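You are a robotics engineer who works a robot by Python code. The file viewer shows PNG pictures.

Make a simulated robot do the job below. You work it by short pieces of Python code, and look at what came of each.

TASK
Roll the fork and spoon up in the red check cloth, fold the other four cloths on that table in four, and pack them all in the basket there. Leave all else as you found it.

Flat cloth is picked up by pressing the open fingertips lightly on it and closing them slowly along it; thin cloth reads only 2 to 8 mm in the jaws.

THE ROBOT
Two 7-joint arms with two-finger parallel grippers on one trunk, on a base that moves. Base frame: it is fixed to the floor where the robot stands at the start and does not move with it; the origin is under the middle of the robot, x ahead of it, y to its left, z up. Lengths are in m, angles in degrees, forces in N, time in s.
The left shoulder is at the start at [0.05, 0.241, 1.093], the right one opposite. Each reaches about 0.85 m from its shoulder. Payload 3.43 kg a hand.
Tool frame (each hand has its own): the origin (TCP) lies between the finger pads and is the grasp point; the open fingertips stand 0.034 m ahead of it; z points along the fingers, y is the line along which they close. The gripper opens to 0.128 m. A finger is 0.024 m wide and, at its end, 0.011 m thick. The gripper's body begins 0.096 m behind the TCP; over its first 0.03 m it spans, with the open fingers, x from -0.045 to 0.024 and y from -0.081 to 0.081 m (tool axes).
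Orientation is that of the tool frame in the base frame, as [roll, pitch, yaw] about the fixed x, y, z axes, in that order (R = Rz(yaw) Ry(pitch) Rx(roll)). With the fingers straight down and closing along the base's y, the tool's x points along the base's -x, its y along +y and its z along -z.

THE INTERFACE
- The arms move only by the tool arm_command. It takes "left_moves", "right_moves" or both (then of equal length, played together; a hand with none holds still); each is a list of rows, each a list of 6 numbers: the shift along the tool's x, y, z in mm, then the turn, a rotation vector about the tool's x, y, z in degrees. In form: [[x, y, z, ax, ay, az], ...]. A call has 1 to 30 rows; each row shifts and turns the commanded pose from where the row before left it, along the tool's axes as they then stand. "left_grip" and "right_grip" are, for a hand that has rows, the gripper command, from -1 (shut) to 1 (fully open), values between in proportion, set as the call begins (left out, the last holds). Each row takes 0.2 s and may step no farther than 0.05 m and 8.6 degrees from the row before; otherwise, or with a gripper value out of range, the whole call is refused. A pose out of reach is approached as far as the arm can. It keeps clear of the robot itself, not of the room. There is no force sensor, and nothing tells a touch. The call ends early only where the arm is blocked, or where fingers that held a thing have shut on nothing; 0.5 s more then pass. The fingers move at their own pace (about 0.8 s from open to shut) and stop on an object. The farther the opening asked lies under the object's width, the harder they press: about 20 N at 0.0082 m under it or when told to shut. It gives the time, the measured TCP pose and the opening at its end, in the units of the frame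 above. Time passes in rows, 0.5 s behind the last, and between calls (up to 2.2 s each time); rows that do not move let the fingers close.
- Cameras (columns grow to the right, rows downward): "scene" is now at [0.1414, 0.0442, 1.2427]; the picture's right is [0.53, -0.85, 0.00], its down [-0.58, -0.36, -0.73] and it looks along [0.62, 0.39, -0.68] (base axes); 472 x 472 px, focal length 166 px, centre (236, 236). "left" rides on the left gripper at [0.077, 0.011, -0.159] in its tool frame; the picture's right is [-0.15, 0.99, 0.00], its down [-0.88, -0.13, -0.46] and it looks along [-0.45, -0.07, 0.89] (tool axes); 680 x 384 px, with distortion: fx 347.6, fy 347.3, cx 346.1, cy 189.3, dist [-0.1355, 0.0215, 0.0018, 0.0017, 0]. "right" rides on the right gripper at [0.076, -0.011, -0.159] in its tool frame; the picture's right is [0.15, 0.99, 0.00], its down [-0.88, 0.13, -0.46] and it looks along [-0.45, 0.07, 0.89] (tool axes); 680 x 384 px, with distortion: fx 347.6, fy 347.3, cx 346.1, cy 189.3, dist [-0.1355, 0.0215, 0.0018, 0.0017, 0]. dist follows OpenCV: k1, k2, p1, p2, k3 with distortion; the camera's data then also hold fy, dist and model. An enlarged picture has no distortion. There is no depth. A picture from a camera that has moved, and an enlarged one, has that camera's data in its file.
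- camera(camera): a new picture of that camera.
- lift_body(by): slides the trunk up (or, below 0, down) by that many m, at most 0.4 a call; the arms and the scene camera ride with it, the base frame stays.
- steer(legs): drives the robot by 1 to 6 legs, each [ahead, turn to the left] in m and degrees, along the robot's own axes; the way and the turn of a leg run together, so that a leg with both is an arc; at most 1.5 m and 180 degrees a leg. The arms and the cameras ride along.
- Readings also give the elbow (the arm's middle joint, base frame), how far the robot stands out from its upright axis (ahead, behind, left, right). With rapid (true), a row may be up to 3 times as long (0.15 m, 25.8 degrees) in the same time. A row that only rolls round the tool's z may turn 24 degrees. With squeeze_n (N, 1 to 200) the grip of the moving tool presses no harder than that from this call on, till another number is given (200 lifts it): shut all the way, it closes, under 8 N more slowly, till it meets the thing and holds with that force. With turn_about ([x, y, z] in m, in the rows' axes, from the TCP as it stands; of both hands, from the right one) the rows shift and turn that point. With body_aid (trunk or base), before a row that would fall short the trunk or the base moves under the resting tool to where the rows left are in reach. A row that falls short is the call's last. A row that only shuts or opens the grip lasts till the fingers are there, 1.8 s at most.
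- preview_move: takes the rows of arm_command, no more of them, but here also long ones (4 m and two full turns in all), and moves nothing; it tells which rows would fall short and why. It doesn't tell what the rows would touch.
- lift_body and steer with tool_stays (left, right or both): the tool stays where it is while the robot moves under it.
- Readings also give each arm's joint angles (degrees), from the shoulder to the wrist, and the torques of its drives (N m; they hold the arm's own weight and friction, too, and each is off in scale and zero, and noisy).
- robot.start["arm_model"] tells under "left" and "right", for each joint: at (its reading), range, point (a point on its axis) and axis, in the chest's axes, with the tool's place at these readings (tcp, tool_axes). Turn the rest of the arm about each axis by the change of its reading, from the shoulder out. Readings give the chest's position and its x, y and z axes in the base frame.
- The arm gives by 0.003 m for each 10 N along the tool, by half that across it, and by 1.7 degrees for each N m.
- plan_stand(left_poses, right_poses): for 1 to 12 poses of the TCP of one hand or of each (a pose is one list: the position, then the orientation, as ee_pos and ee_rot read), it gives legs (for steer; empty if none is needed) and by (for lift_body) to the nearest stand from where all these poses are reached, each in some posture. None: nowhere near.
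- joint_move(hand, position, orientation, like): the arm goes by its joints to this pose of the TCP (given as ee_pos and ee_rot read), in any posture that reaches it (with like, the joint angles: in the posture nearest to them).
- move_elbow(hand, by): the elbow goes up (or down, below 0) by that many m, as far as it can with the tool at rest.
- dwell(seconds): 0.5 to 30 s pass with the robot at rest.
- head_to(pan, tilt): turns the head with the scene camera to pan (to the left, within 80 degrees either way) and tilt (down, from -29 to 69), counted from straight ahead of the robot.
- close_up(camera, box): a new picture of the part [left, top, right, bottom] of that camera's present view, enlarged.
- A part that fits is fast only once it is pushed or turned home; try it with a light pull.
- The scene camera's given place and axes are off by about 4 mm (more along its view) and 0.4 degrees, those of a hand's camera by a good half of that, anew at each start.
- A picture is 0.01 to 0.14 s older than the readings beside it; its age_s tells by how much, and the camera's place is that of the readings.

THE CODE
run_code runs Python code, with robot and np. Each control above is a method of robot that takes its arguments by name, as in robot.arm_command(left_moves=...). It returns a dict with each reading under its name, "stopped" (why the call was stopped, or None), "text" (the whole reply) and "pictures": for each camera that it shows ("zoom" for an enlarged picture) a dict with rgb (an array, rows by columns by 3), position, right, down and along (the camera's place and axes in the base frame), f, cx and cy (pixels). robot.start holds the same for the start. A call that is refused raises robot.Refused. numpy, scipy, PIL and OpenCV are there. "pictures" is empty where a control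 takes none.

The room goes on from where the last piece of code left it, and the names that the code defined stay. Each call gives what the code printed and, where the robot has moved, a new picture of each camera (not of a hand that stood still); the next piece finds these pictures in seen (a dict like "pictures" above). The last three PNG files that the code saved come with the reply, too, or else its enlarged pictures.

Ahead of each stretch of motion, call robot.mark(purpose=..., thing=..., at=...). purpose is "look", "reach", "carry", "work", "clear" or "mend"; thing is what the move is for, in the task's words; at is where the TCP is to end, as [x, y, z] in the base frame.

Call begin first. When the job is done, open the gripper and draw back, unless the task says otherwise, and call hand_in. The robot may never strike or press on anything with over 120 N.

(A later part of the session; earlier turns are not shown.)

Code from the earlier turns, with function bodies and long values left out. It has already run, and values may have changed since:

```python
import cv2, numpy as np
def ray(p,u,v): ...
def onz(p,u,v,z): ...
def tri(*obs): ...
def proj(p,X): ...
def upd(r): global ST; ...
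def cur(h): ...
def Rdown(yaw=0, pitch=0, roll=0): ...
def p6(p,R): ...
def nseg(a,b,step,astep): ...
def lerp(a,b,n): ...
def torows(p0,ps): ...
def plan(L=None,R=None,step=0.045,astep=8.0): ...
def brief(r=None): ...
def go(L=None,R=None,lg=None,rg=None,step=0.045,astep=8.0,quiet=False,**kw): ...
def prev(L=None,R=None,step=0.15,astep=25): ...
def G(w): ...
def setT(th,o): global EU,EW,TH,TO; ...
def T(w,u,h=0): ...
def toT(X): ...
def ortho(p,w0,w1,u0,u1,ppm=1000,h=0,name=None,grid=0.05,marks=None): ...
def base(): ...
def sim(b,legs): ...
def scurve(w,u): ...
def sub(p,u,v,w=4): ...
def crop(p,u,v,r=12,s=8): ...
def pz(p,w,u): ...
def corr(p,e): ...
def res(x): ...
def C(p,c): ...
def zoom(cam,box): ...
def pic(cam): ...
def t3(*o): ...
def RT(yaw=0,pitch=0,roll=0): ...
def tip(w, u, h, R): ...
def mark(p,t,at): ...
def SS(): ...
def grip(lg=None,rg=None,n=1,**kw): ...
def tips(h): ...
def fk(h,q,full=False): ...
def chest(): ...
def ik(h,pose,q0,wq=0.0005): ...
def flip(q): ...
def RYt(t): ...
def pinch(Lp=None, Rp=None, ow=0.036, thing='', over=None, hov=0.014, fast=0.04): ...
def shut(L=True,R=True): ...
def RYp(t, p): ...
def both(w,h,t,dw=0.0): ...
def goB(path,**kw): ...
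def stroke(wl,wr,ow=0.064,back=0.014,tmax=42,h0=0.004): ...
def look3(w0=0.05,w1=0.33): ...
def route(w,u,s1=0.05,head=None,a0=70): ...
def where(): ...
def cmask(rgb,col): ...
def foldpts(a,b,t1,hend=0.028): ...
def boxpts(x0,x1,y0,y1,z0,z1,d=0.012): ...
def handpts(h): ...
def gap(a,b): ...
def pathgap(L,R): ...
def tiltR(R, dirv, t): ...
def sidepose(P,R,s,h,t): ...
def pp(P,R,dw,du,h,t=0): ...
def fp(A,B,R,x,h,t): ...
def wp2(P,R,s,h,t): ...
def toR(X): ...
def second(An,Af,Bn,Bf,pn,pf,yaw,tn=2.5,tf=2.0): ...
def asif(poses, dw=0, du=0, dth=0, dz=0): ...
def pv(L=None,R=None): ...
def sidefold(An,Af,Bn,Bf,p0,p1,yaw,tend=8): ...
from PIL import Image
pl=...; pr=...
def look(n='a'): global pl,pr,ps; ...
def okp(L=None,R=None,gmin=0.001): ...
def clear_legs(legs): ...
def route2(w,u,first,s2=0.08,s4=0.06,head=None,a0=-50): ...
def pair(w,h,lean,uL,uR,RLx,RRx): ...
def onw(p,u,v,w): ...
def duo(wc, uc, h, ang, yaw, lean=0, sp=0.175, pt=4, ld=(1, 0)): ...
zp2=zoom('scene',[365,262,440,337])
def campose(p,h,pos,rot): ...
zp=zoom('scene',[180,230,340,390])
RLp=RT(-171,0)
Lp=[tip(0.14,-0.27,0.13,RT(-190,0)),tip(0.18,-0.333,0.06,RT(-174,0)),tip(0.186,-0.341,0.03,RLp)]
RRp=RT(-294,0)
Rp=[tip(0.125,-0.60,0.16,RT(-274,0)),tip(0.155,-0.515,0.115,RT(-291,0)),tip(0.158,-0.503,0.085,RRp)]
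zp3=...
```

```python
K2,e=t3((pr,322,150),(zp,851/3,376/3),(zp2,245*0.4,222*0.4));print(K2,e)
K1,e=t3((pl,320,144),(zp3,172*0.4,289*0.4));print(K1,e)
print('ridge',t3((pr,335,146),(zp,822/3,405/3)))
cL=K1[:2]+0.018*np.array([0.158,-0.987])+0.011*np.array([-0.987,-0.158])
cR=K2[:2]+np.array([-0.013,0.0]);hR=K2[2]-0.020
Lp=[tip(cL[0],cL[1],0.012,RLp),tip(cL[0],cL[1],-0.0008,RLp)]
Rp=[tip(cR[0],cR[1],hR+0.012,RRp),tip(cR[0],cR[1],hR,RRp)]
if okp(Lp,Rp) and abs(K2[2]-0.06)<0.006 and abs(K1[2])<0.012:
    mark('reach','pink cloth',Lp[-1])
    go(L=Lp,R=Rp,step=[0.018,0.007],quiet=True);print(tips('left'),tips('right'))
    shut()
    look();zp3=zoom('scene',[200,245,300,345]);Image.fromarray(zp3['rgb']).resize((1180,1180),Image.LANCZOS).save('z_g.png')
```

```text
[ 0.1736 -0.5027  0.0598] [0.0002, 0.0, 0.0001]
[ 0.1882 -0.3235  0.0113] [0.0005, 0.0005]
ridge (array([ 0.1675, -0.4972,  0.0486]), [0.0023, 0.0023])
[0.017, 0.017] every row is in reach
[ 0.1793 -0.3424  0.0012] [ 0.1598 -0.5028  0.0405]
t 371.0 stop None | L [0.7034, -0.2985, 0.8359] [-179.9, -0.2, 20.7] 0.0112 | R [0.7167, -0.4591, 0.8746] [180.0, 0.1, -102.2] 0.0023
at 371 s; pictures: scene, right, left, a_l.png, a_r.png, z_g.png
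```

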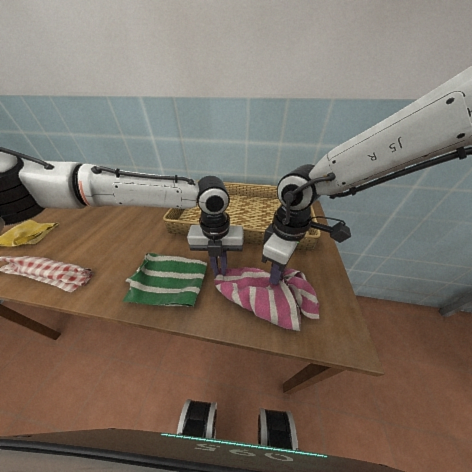

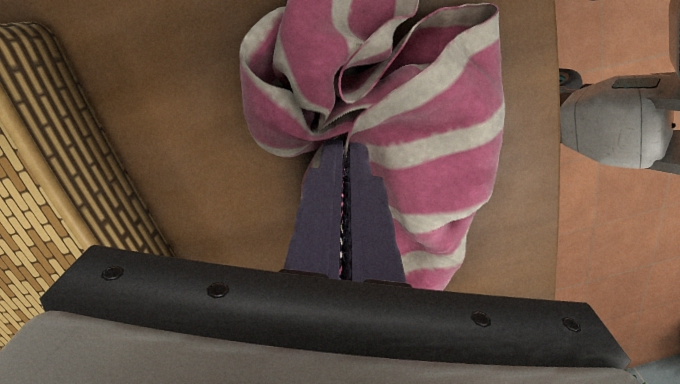

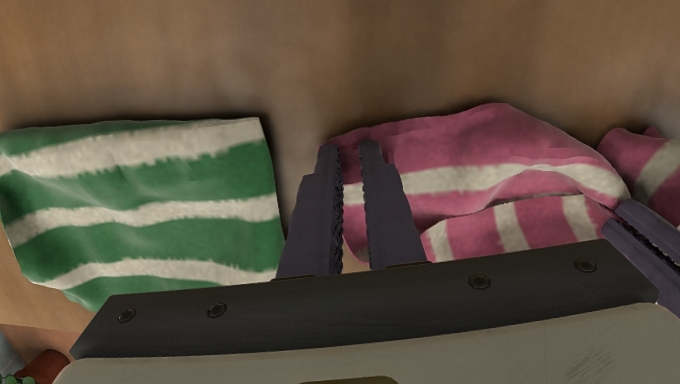

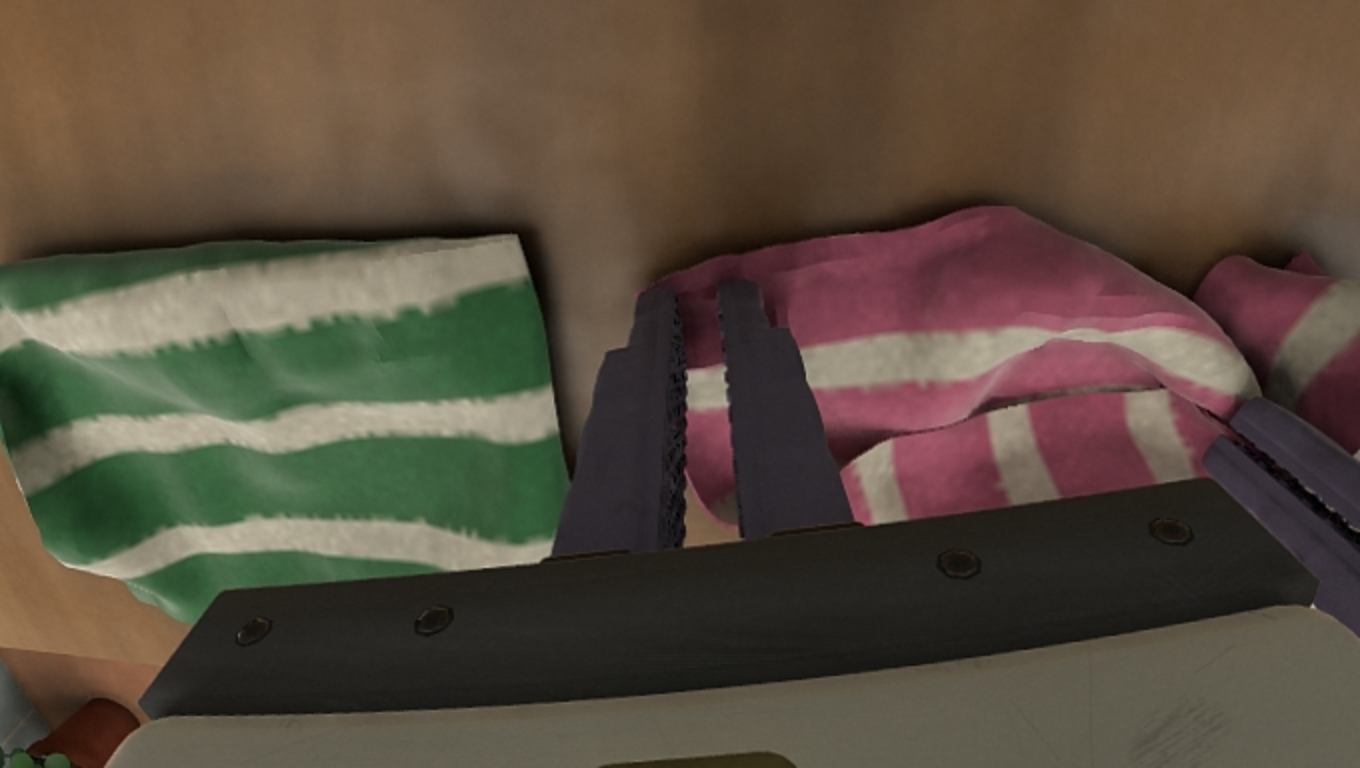

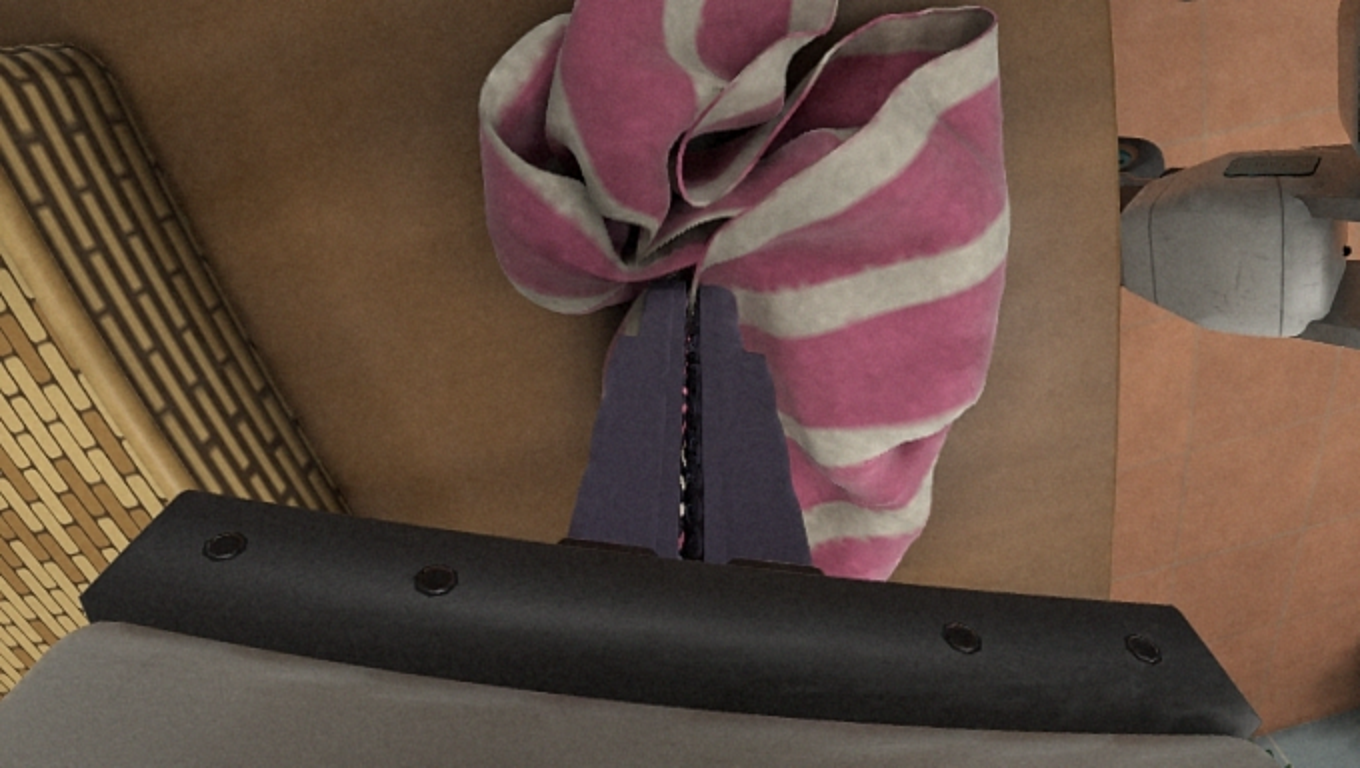

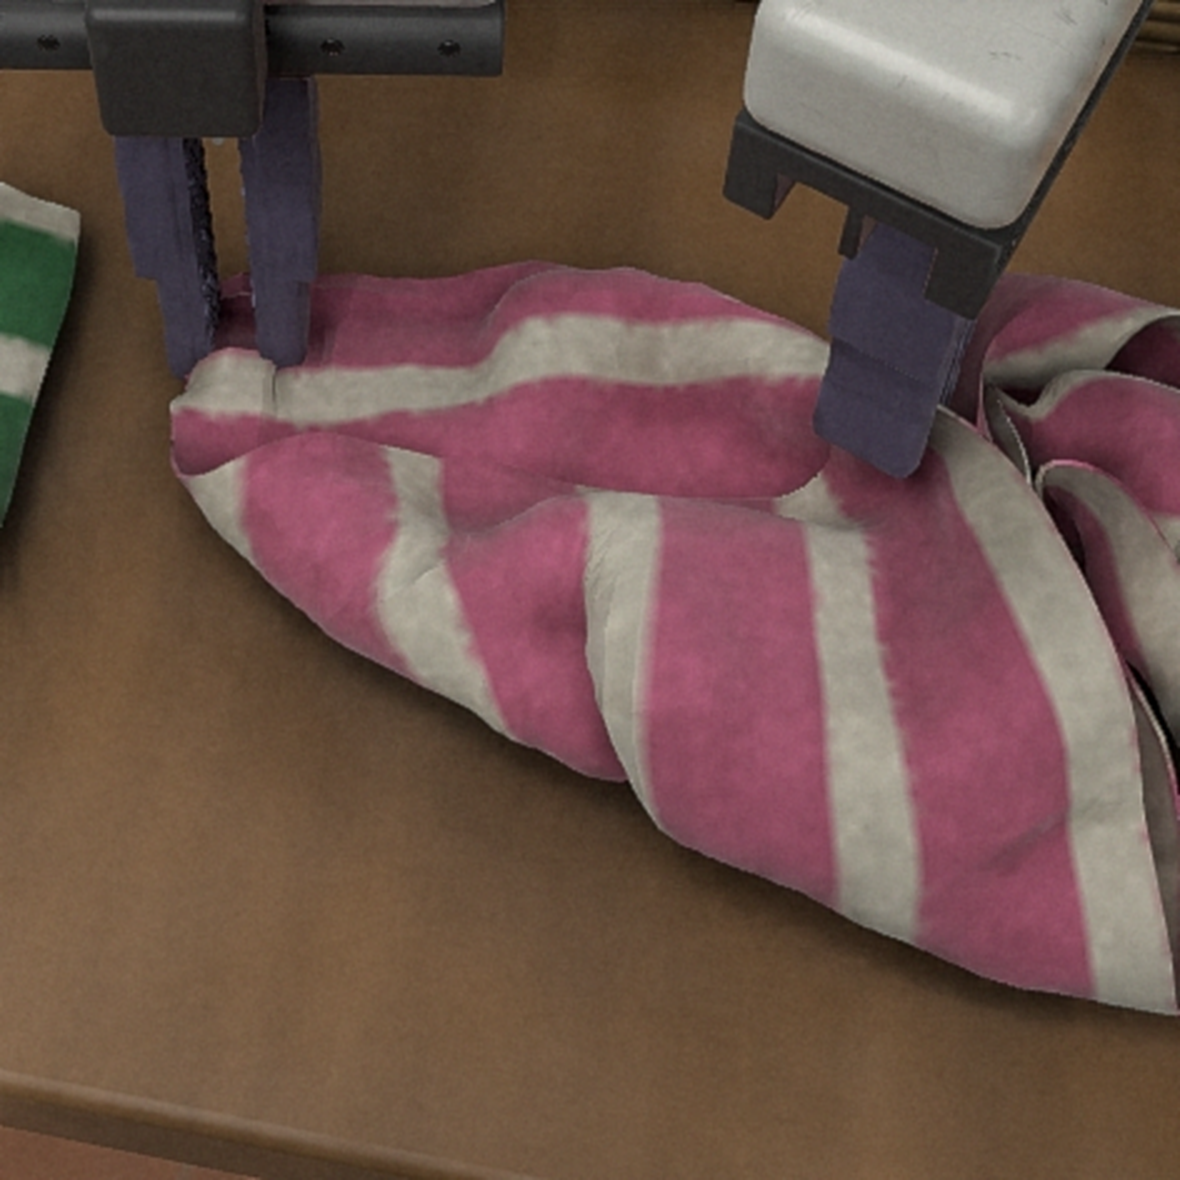

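```python
grip(-1,-1,squeeze_n=20)
Lp=[tip(0.178,-0.347,0.04,RT(-166,0)),tip(0.165,-0.362,0.12,RT(-140,0)),tip(0.135,-0.376,0.22,RT(-112,0)),tip(0.10,-0.382,0.33,RT(-92,0))]
Rp=[tip(0.157,-0.508,0.08,RT(-292,0)),tip(0.15,-0.545,0.15,RT(-284,0)),tip(0.13,-0.592,0.235,RT(-276,0)),tip(0.10,-0.618,0.33,RT(-272,0))]
if okp(Lp,Rp):
    mark('work','pink cloth',Lp[-1])
    go(L=Lp,R=Rp,step=[0.02,0.03,0.035,0.04])
    look();z1=zoom('scene',[170,160,380,370]);Image.fromarray(z1['rgb']).resize((1180,1180),Image.LANCZOS).save('z_g.png')
```

```text
t 372.0 stop None | L [0.7037, -0.2988, 0.8359] [-179.9, -0.3, 20.7] 0.0093 | R [0.7166, -0.4593, 0.8748] [180.0, 0.1, -102.2] 0.0023
[0.018, 0.025, 0.035, 0.066] every row is in reach
t 375.3 stop None | L [0.6347, -0.3593, 1.1639] [-180.0, 1.8, 99.6] 0.0023 | R [0.681, -0.5779, 1.166] [179.9, 1.3, -79.9] 0.0023
at 376 s; pictures: scene, right, left, a_l.png, a_r.png, z_g.png
```

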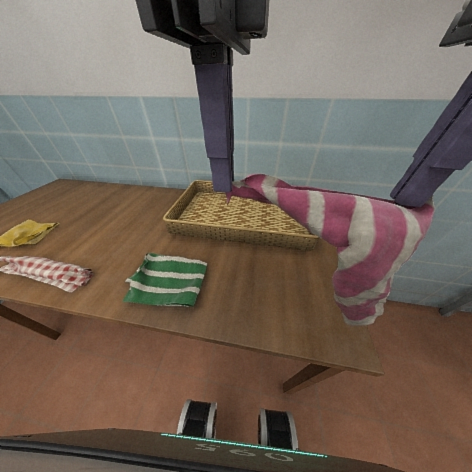

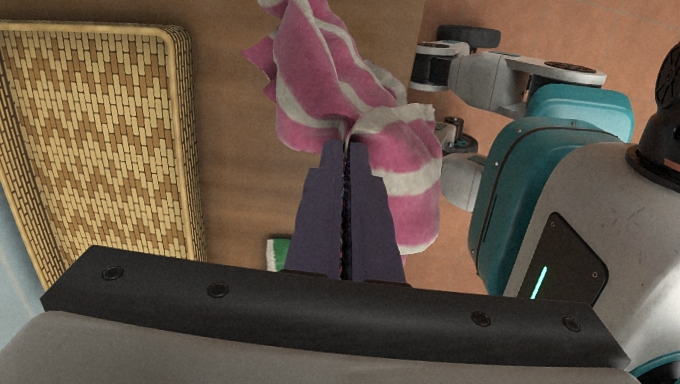

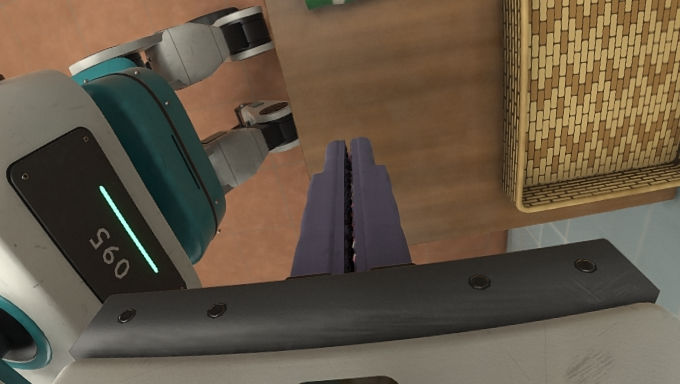

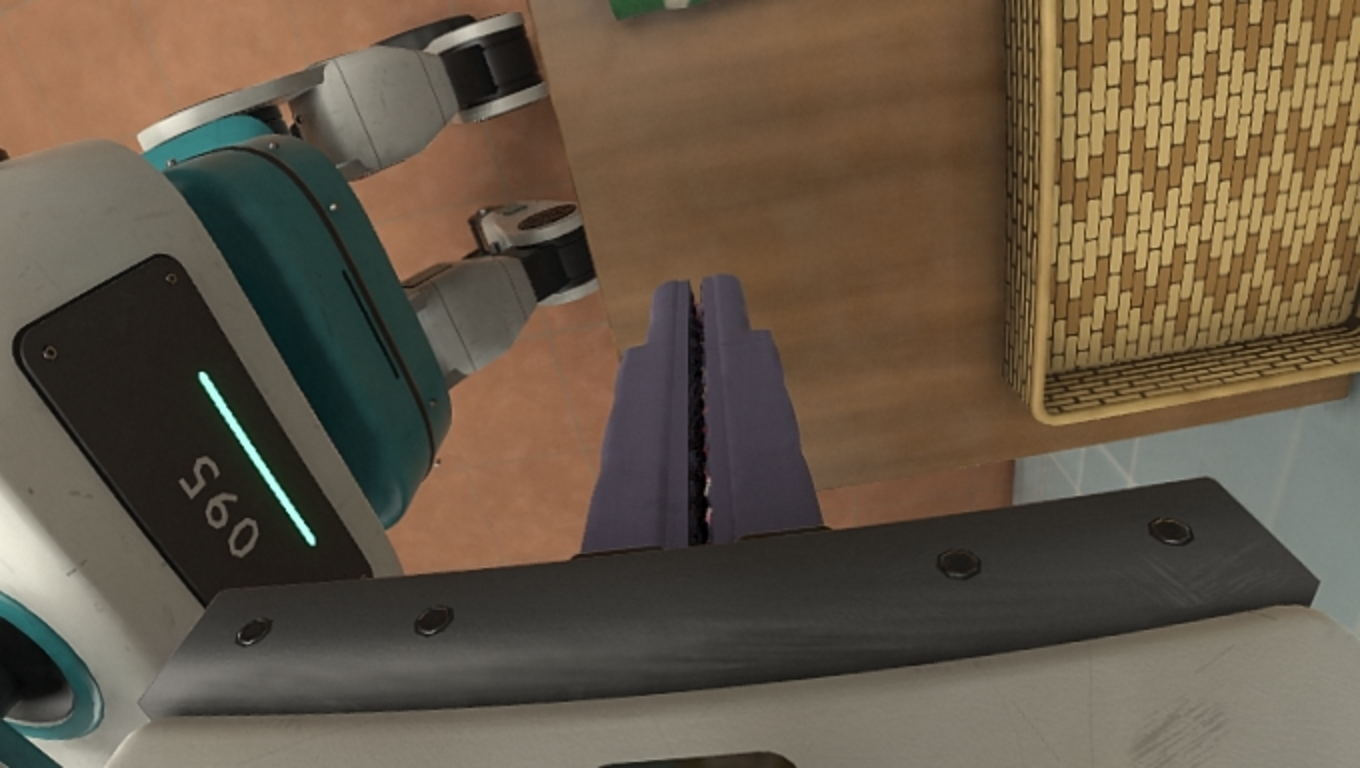

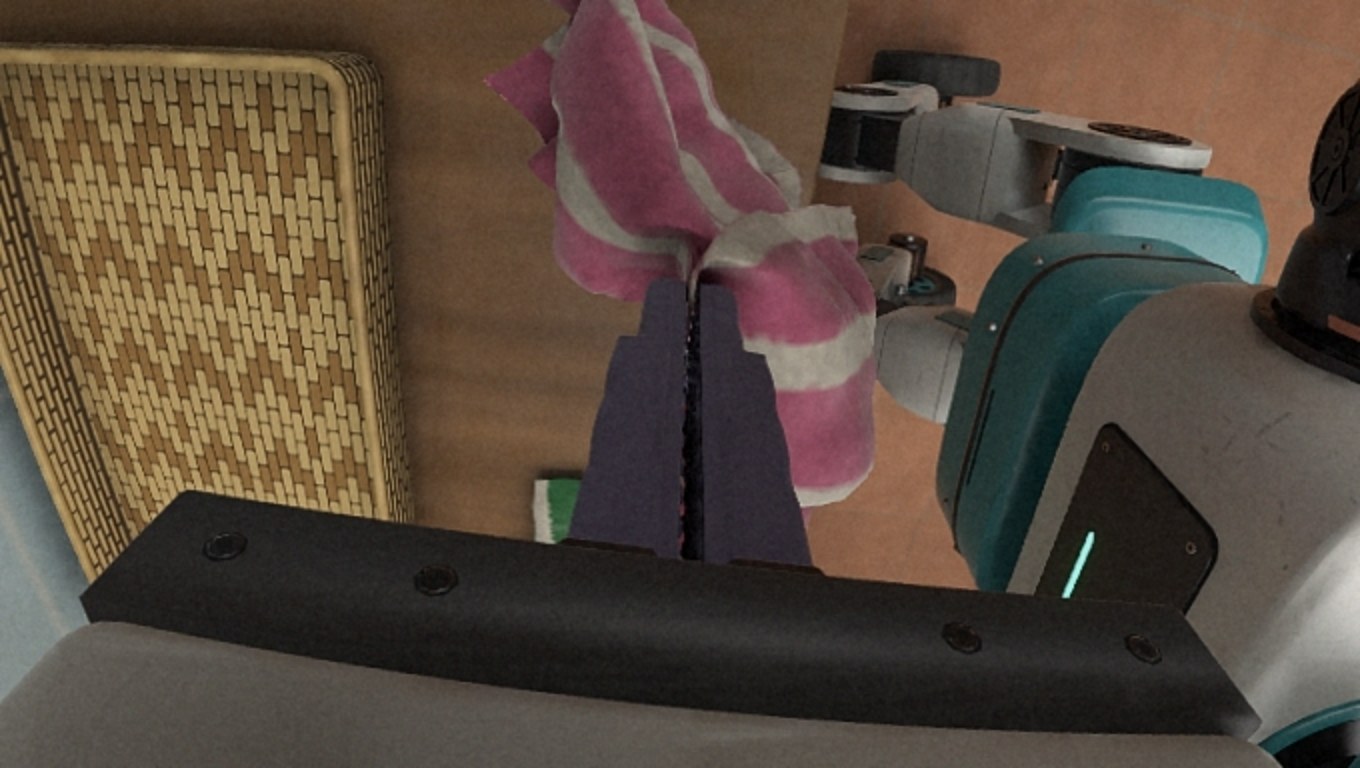

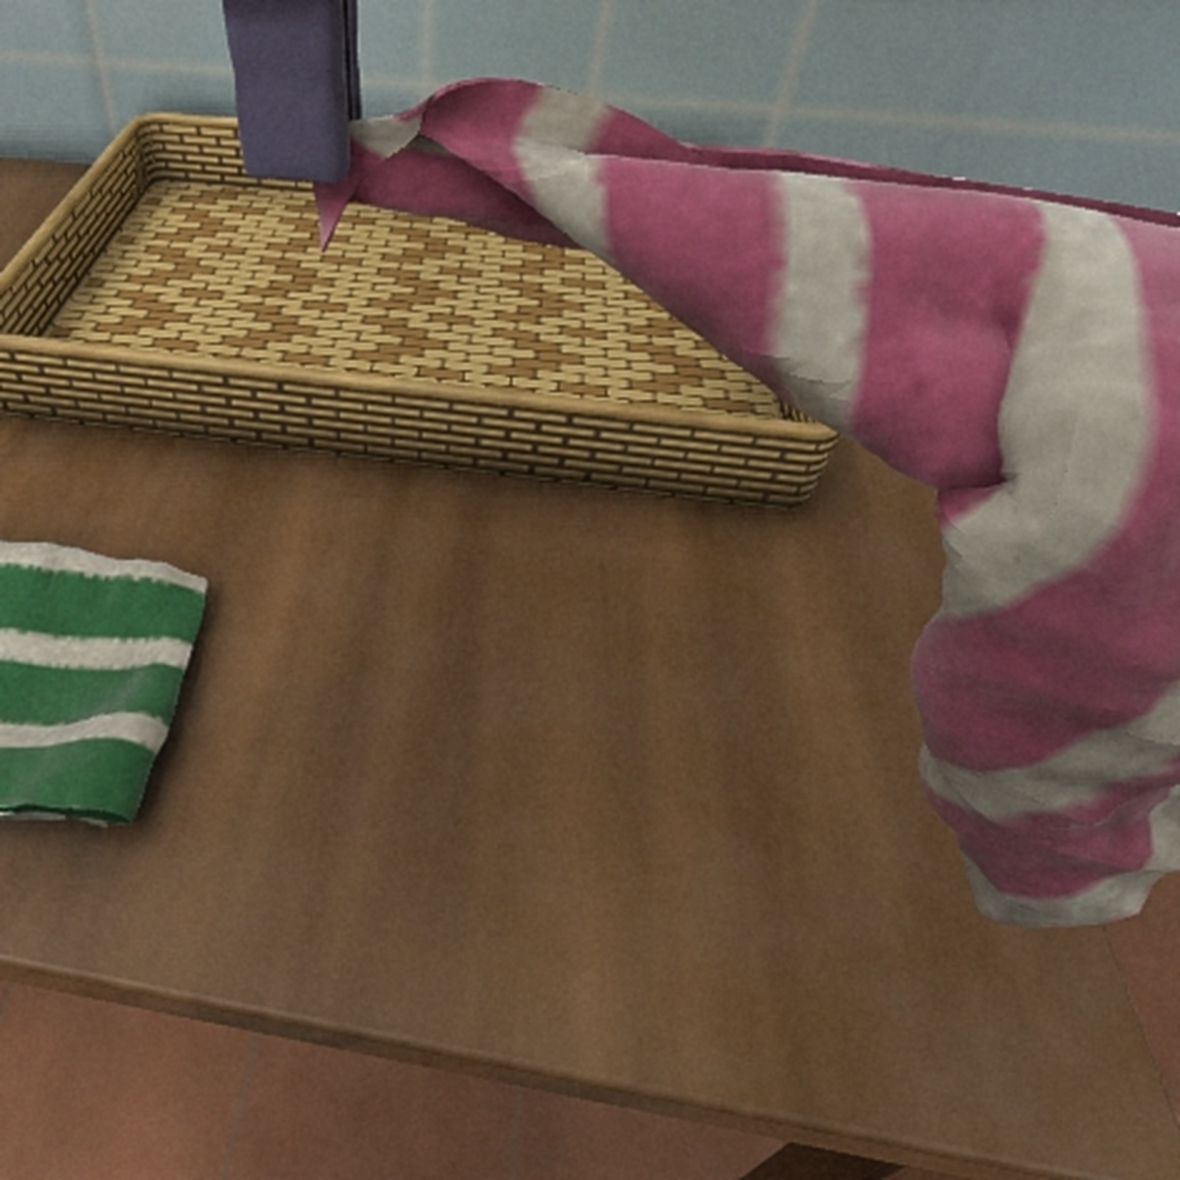

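```python
Lp=[tip(0.10,-0.384,0.28,RT(-92,0)),tip(0.10,-0.39,0.235,RT(-92,0))]
if okp(Lp,None):
    mark('mend','pink cloth',Lp[-1])
    grip(None,-1,squeeze_n=1.5)
    go(L=Lp,step=0.012)
    print(tips('left'),tips('right'))
    look();z1=zoom('scene',[190,160,450,400]);Image.fromarray(z1['rgb']).resize((1180,1180),Image.LANCZOS).save('z_g.png')
```

```text
[0.081, 0.08] every row is in reach
t 379.6 stop None | L [0.6343, -0.3523, 1.1634] [-179.6, -0.1, 99.9] 0.0023 | R [0.6825, -0.5834, 1.1649] [179.8, -0.2, -80.1] 0.0023
t 381.7 stop None | L [0.6346, -0.3618, 1.0689] [179.8, 0.1, 99.9] 0.0023 | R [0.6827, -0.5831, 1.1645] [179.8, -0.1, -80.1] 0.0023
[ 0.0997 -0.3906  0.2344] [ 0.1012 -0.617   0.33  ]
at 382 s; pictures: scene, right, left, a_l.png, a_r.png, z_g.png
```

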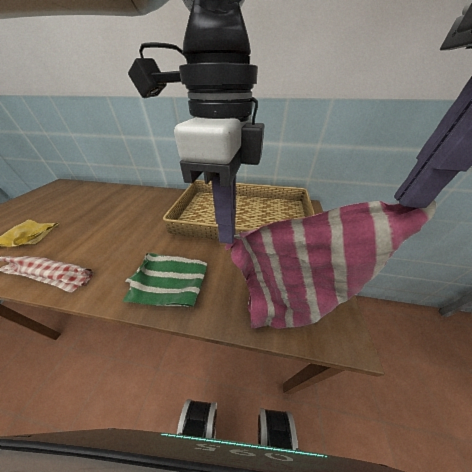

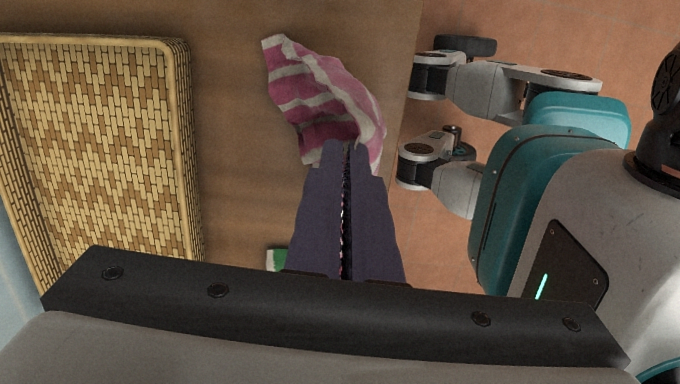

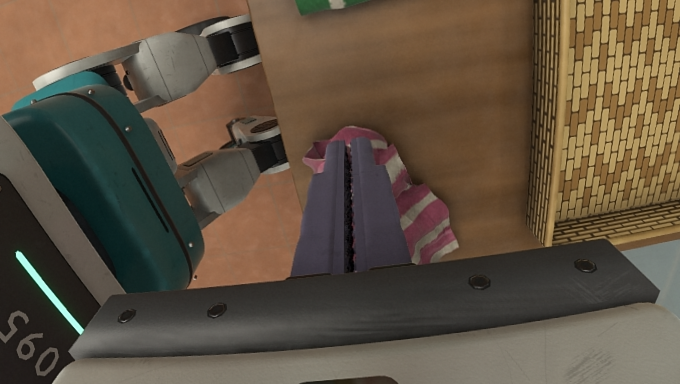

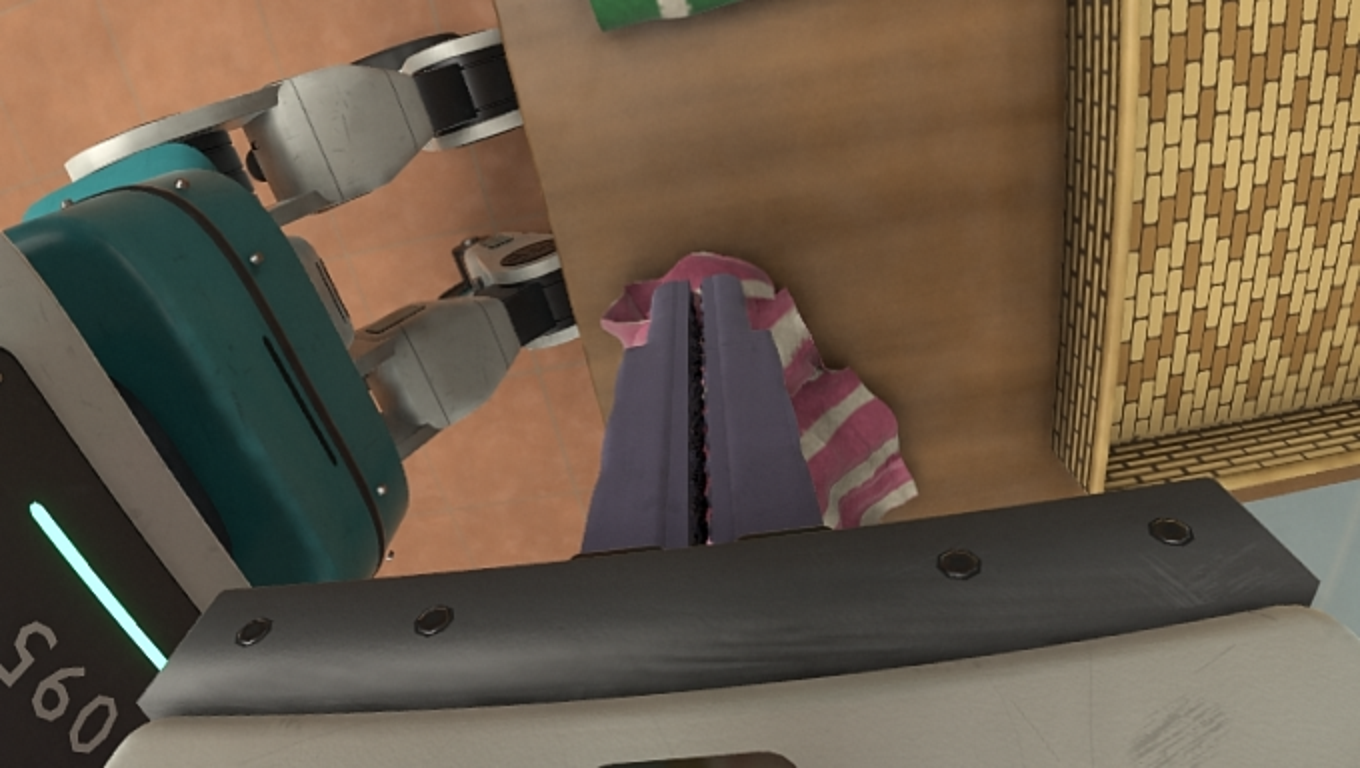

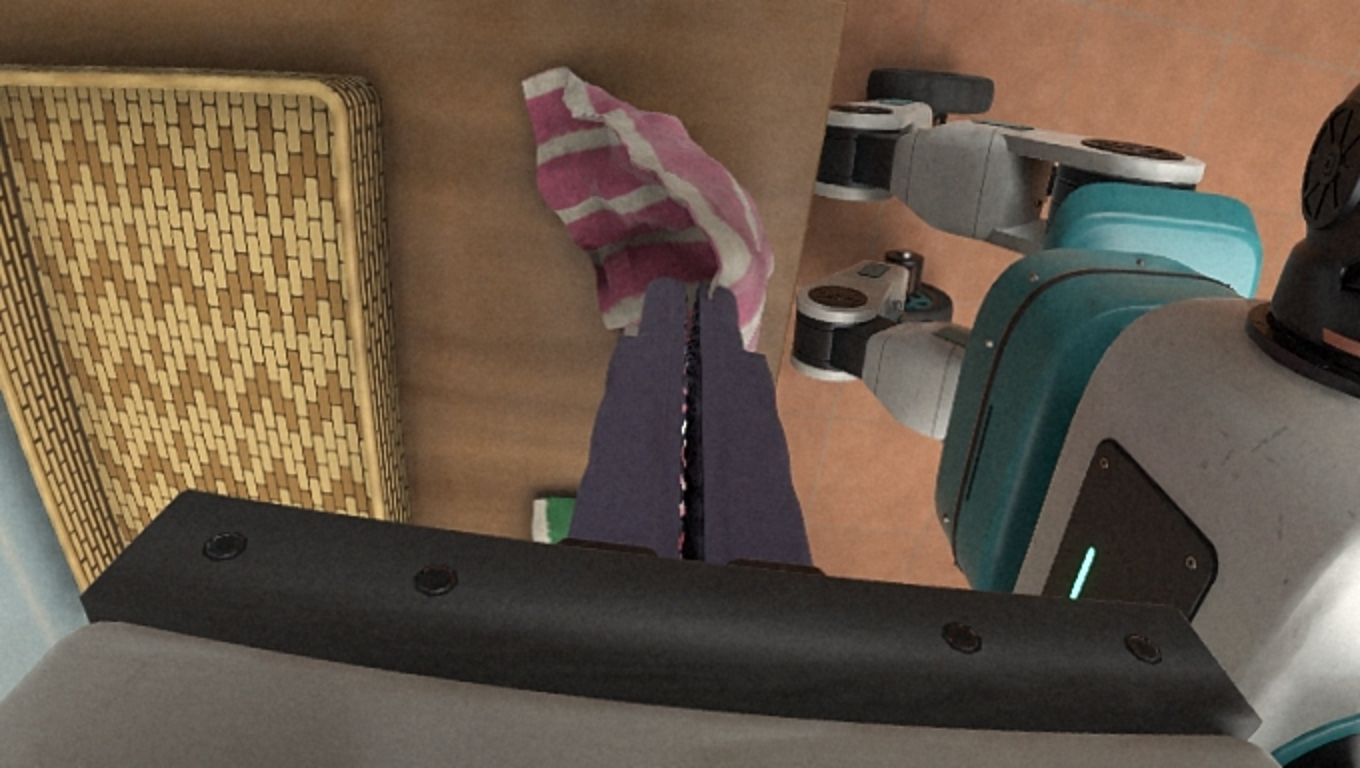

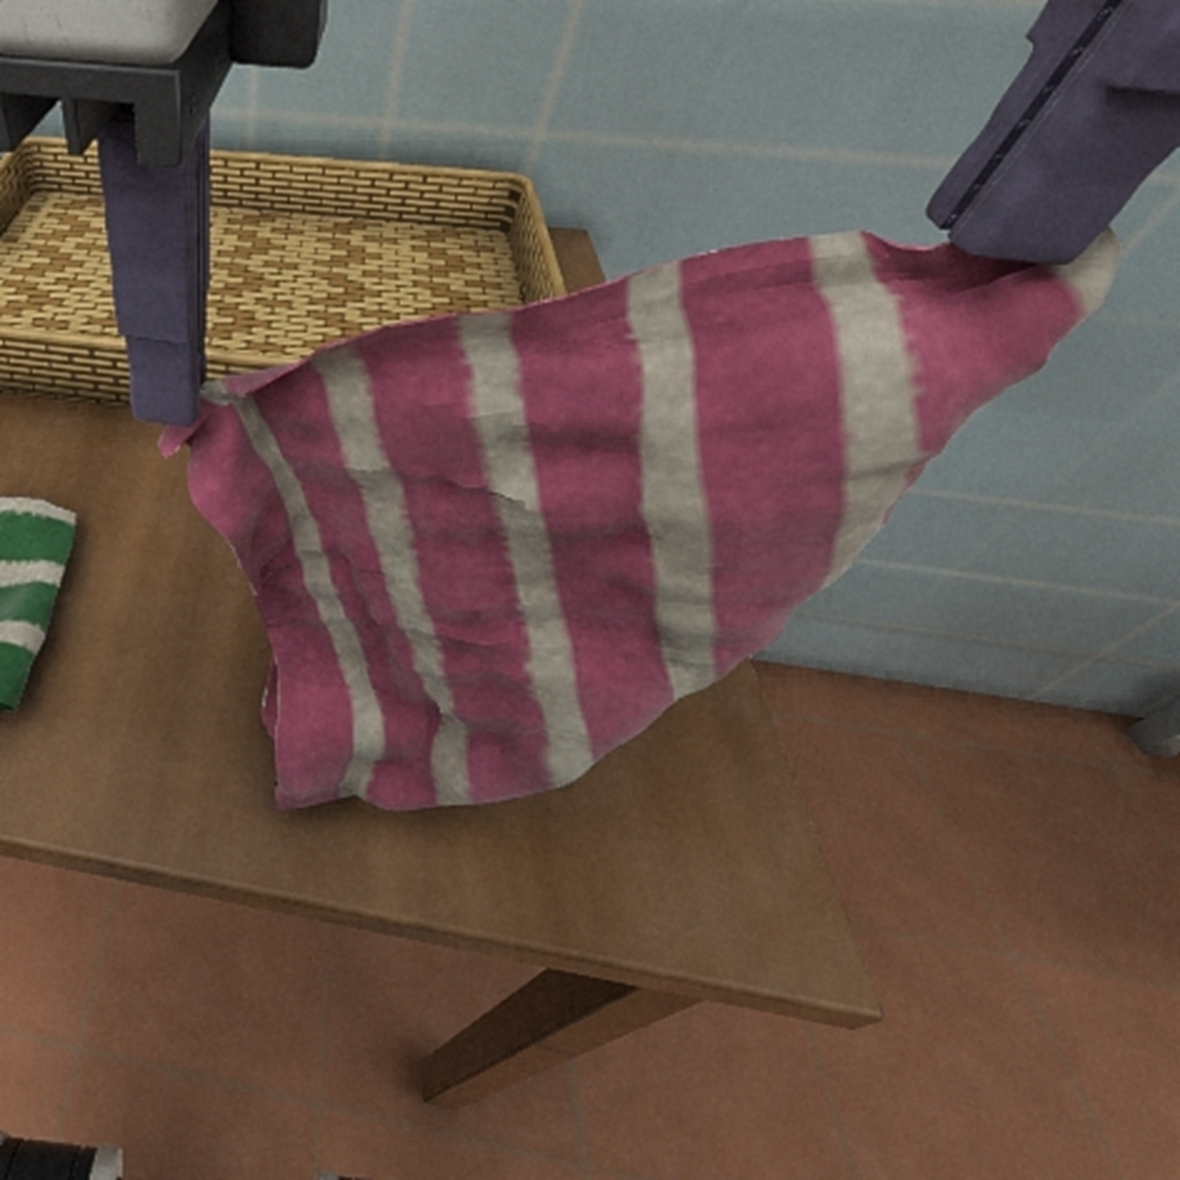

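```python
RLx=RT(-90,0);RRx=RT(-270,0)
pts=[(0.05,0.33,4),(-0.02,0.34,12),(-0.04,0.25,17),(-0.04,0.16,20),(-0.036,0.09,20),(-0.008,0.045,20),(0.06,0.032,18),(0.2,0.028,8),(0.27,0.045,2),(0.305,0.105,-3),(0.315,0.185,-6)]
PP=[pair(w,h,l,-0.384,-0.622,RLx,RRx) for w,h,l in pts];Lp=[p[0] for p in PP];Rp=[p[1] for p in PP]
if okp(Lp,Rp):
    mark('work','pink cloth',Lp[-1])
    go(L=Lp,R=Rp,lg=-1,rg=-1,squeeze_n=18,step=[0.03,0.035,0.035,0.035,0.035,0.025,0.022,0.022,0.022,0.022,0.022])
    look();z1=zoom('scene',[185,185,365,365]);Image.fromarray(z1['rgb']).resize((1180,1180),Image.LANCZOS).save('z_g.png')
```

```text
[0.082, 0.088, 0.088, 0.088, 0.088, 0.088, 0.088, 0.088, 0.088, 0.088, 0.088] every row is in reach
t 391.3 stop None | L [0.8406, -0.3121, 1.0195] [174.0, -0.1, 101.7] 0.0023 | R [0.8897, -0.5451, 1.0198] [-174.1, 0.0, -78.1] 0.0021
at 392 s; pictures: scene, right, left, a_l.png, a_r.png, z_g.png
```

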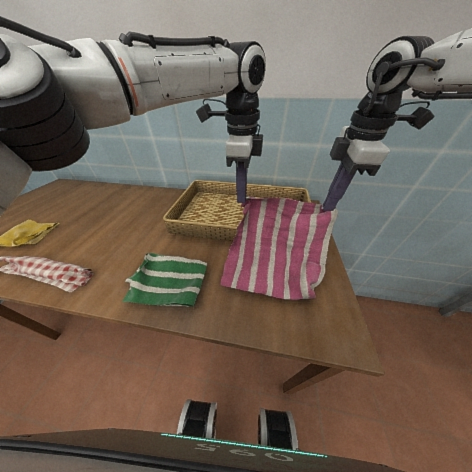

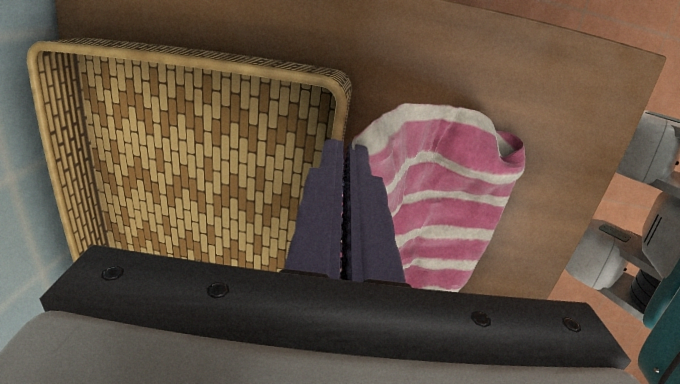

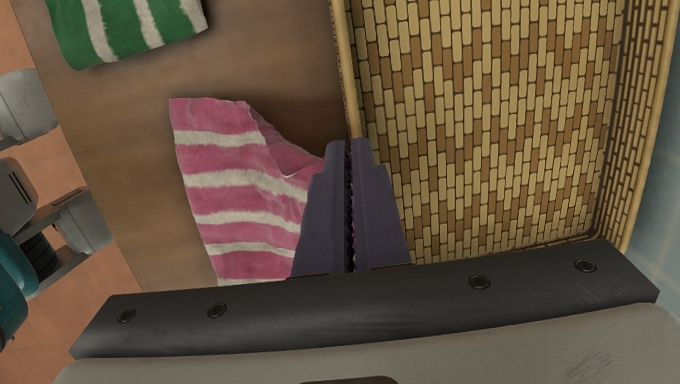

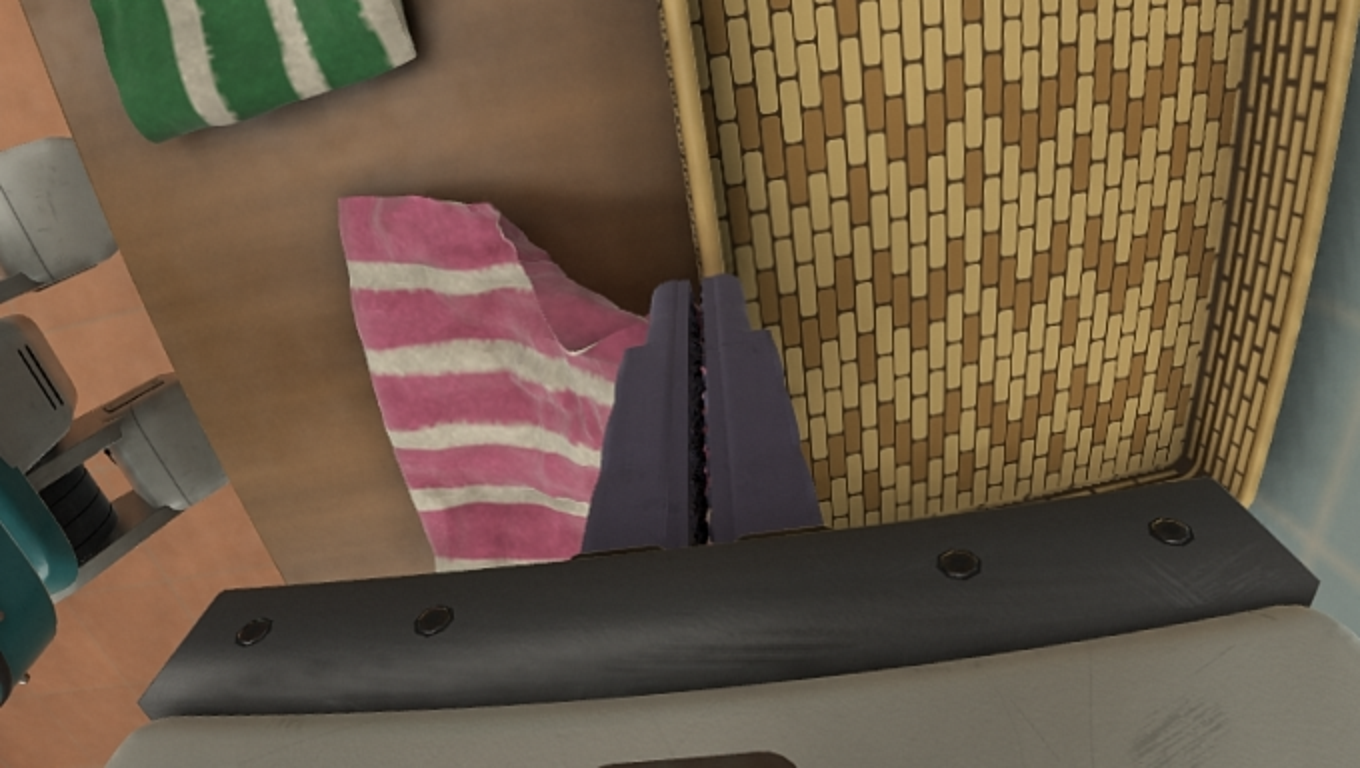

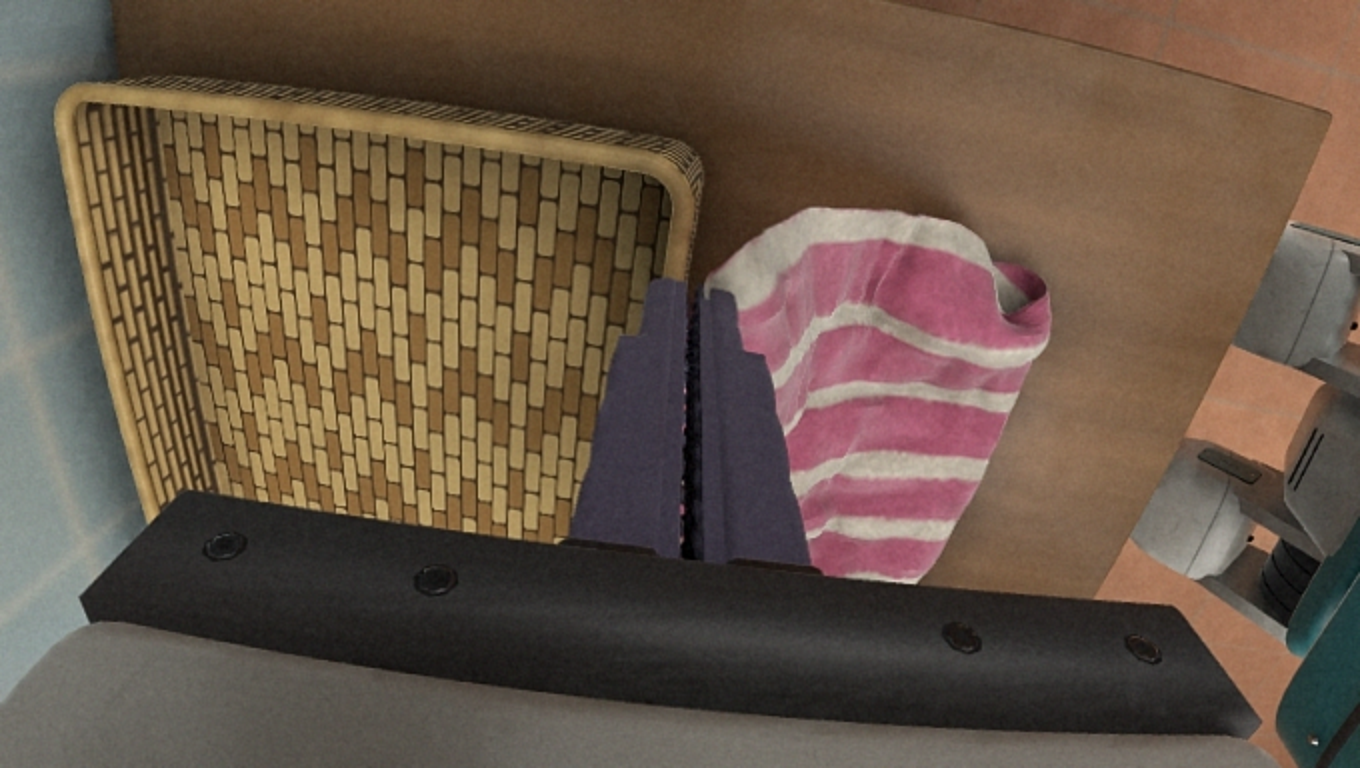

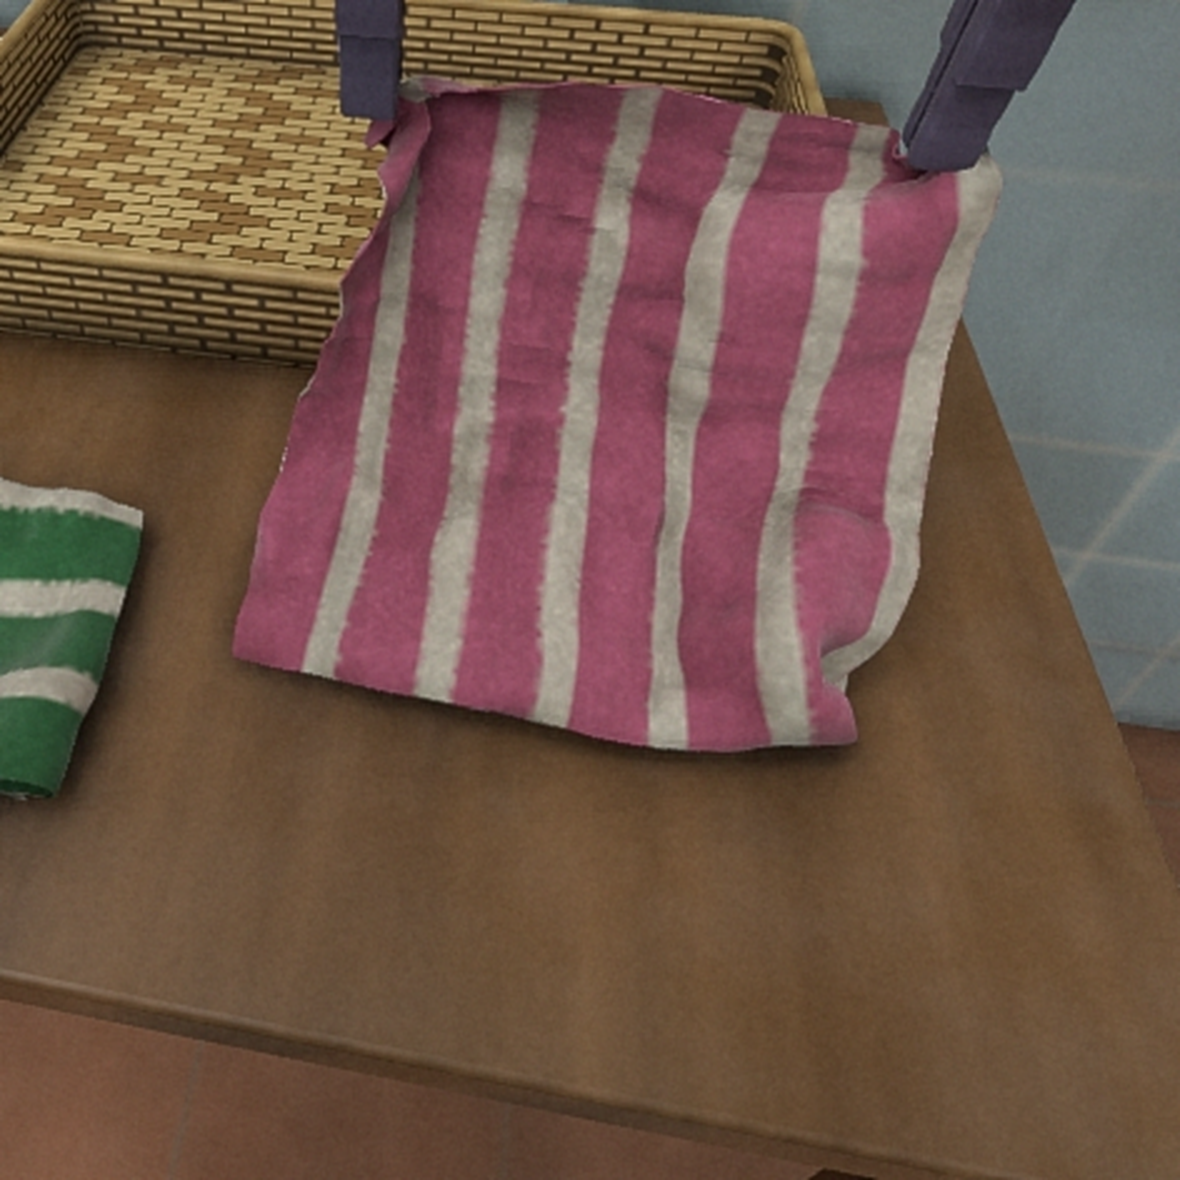

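```python
zl=zoom('left',[150,70,290,160]);Image.fromarray(zl['rgb']).resize((1360,770),Image.LANCZOS).save('z_l.png')
zr=zoom('right',[430,90,560,200]);Image.fromarray(zr['rgb']).resize((1360,770),Image.LANCZOS).save('z_r.png')
z2=zoom('scene',[212,255,330,315]);Image.fromarray(z2['rgb']).resize((1180,1180),Image.LANCZOS).save('z_g.png')
```

```text
at 392 s; pictures: z_l.png, z_r.png, z_g.png
```

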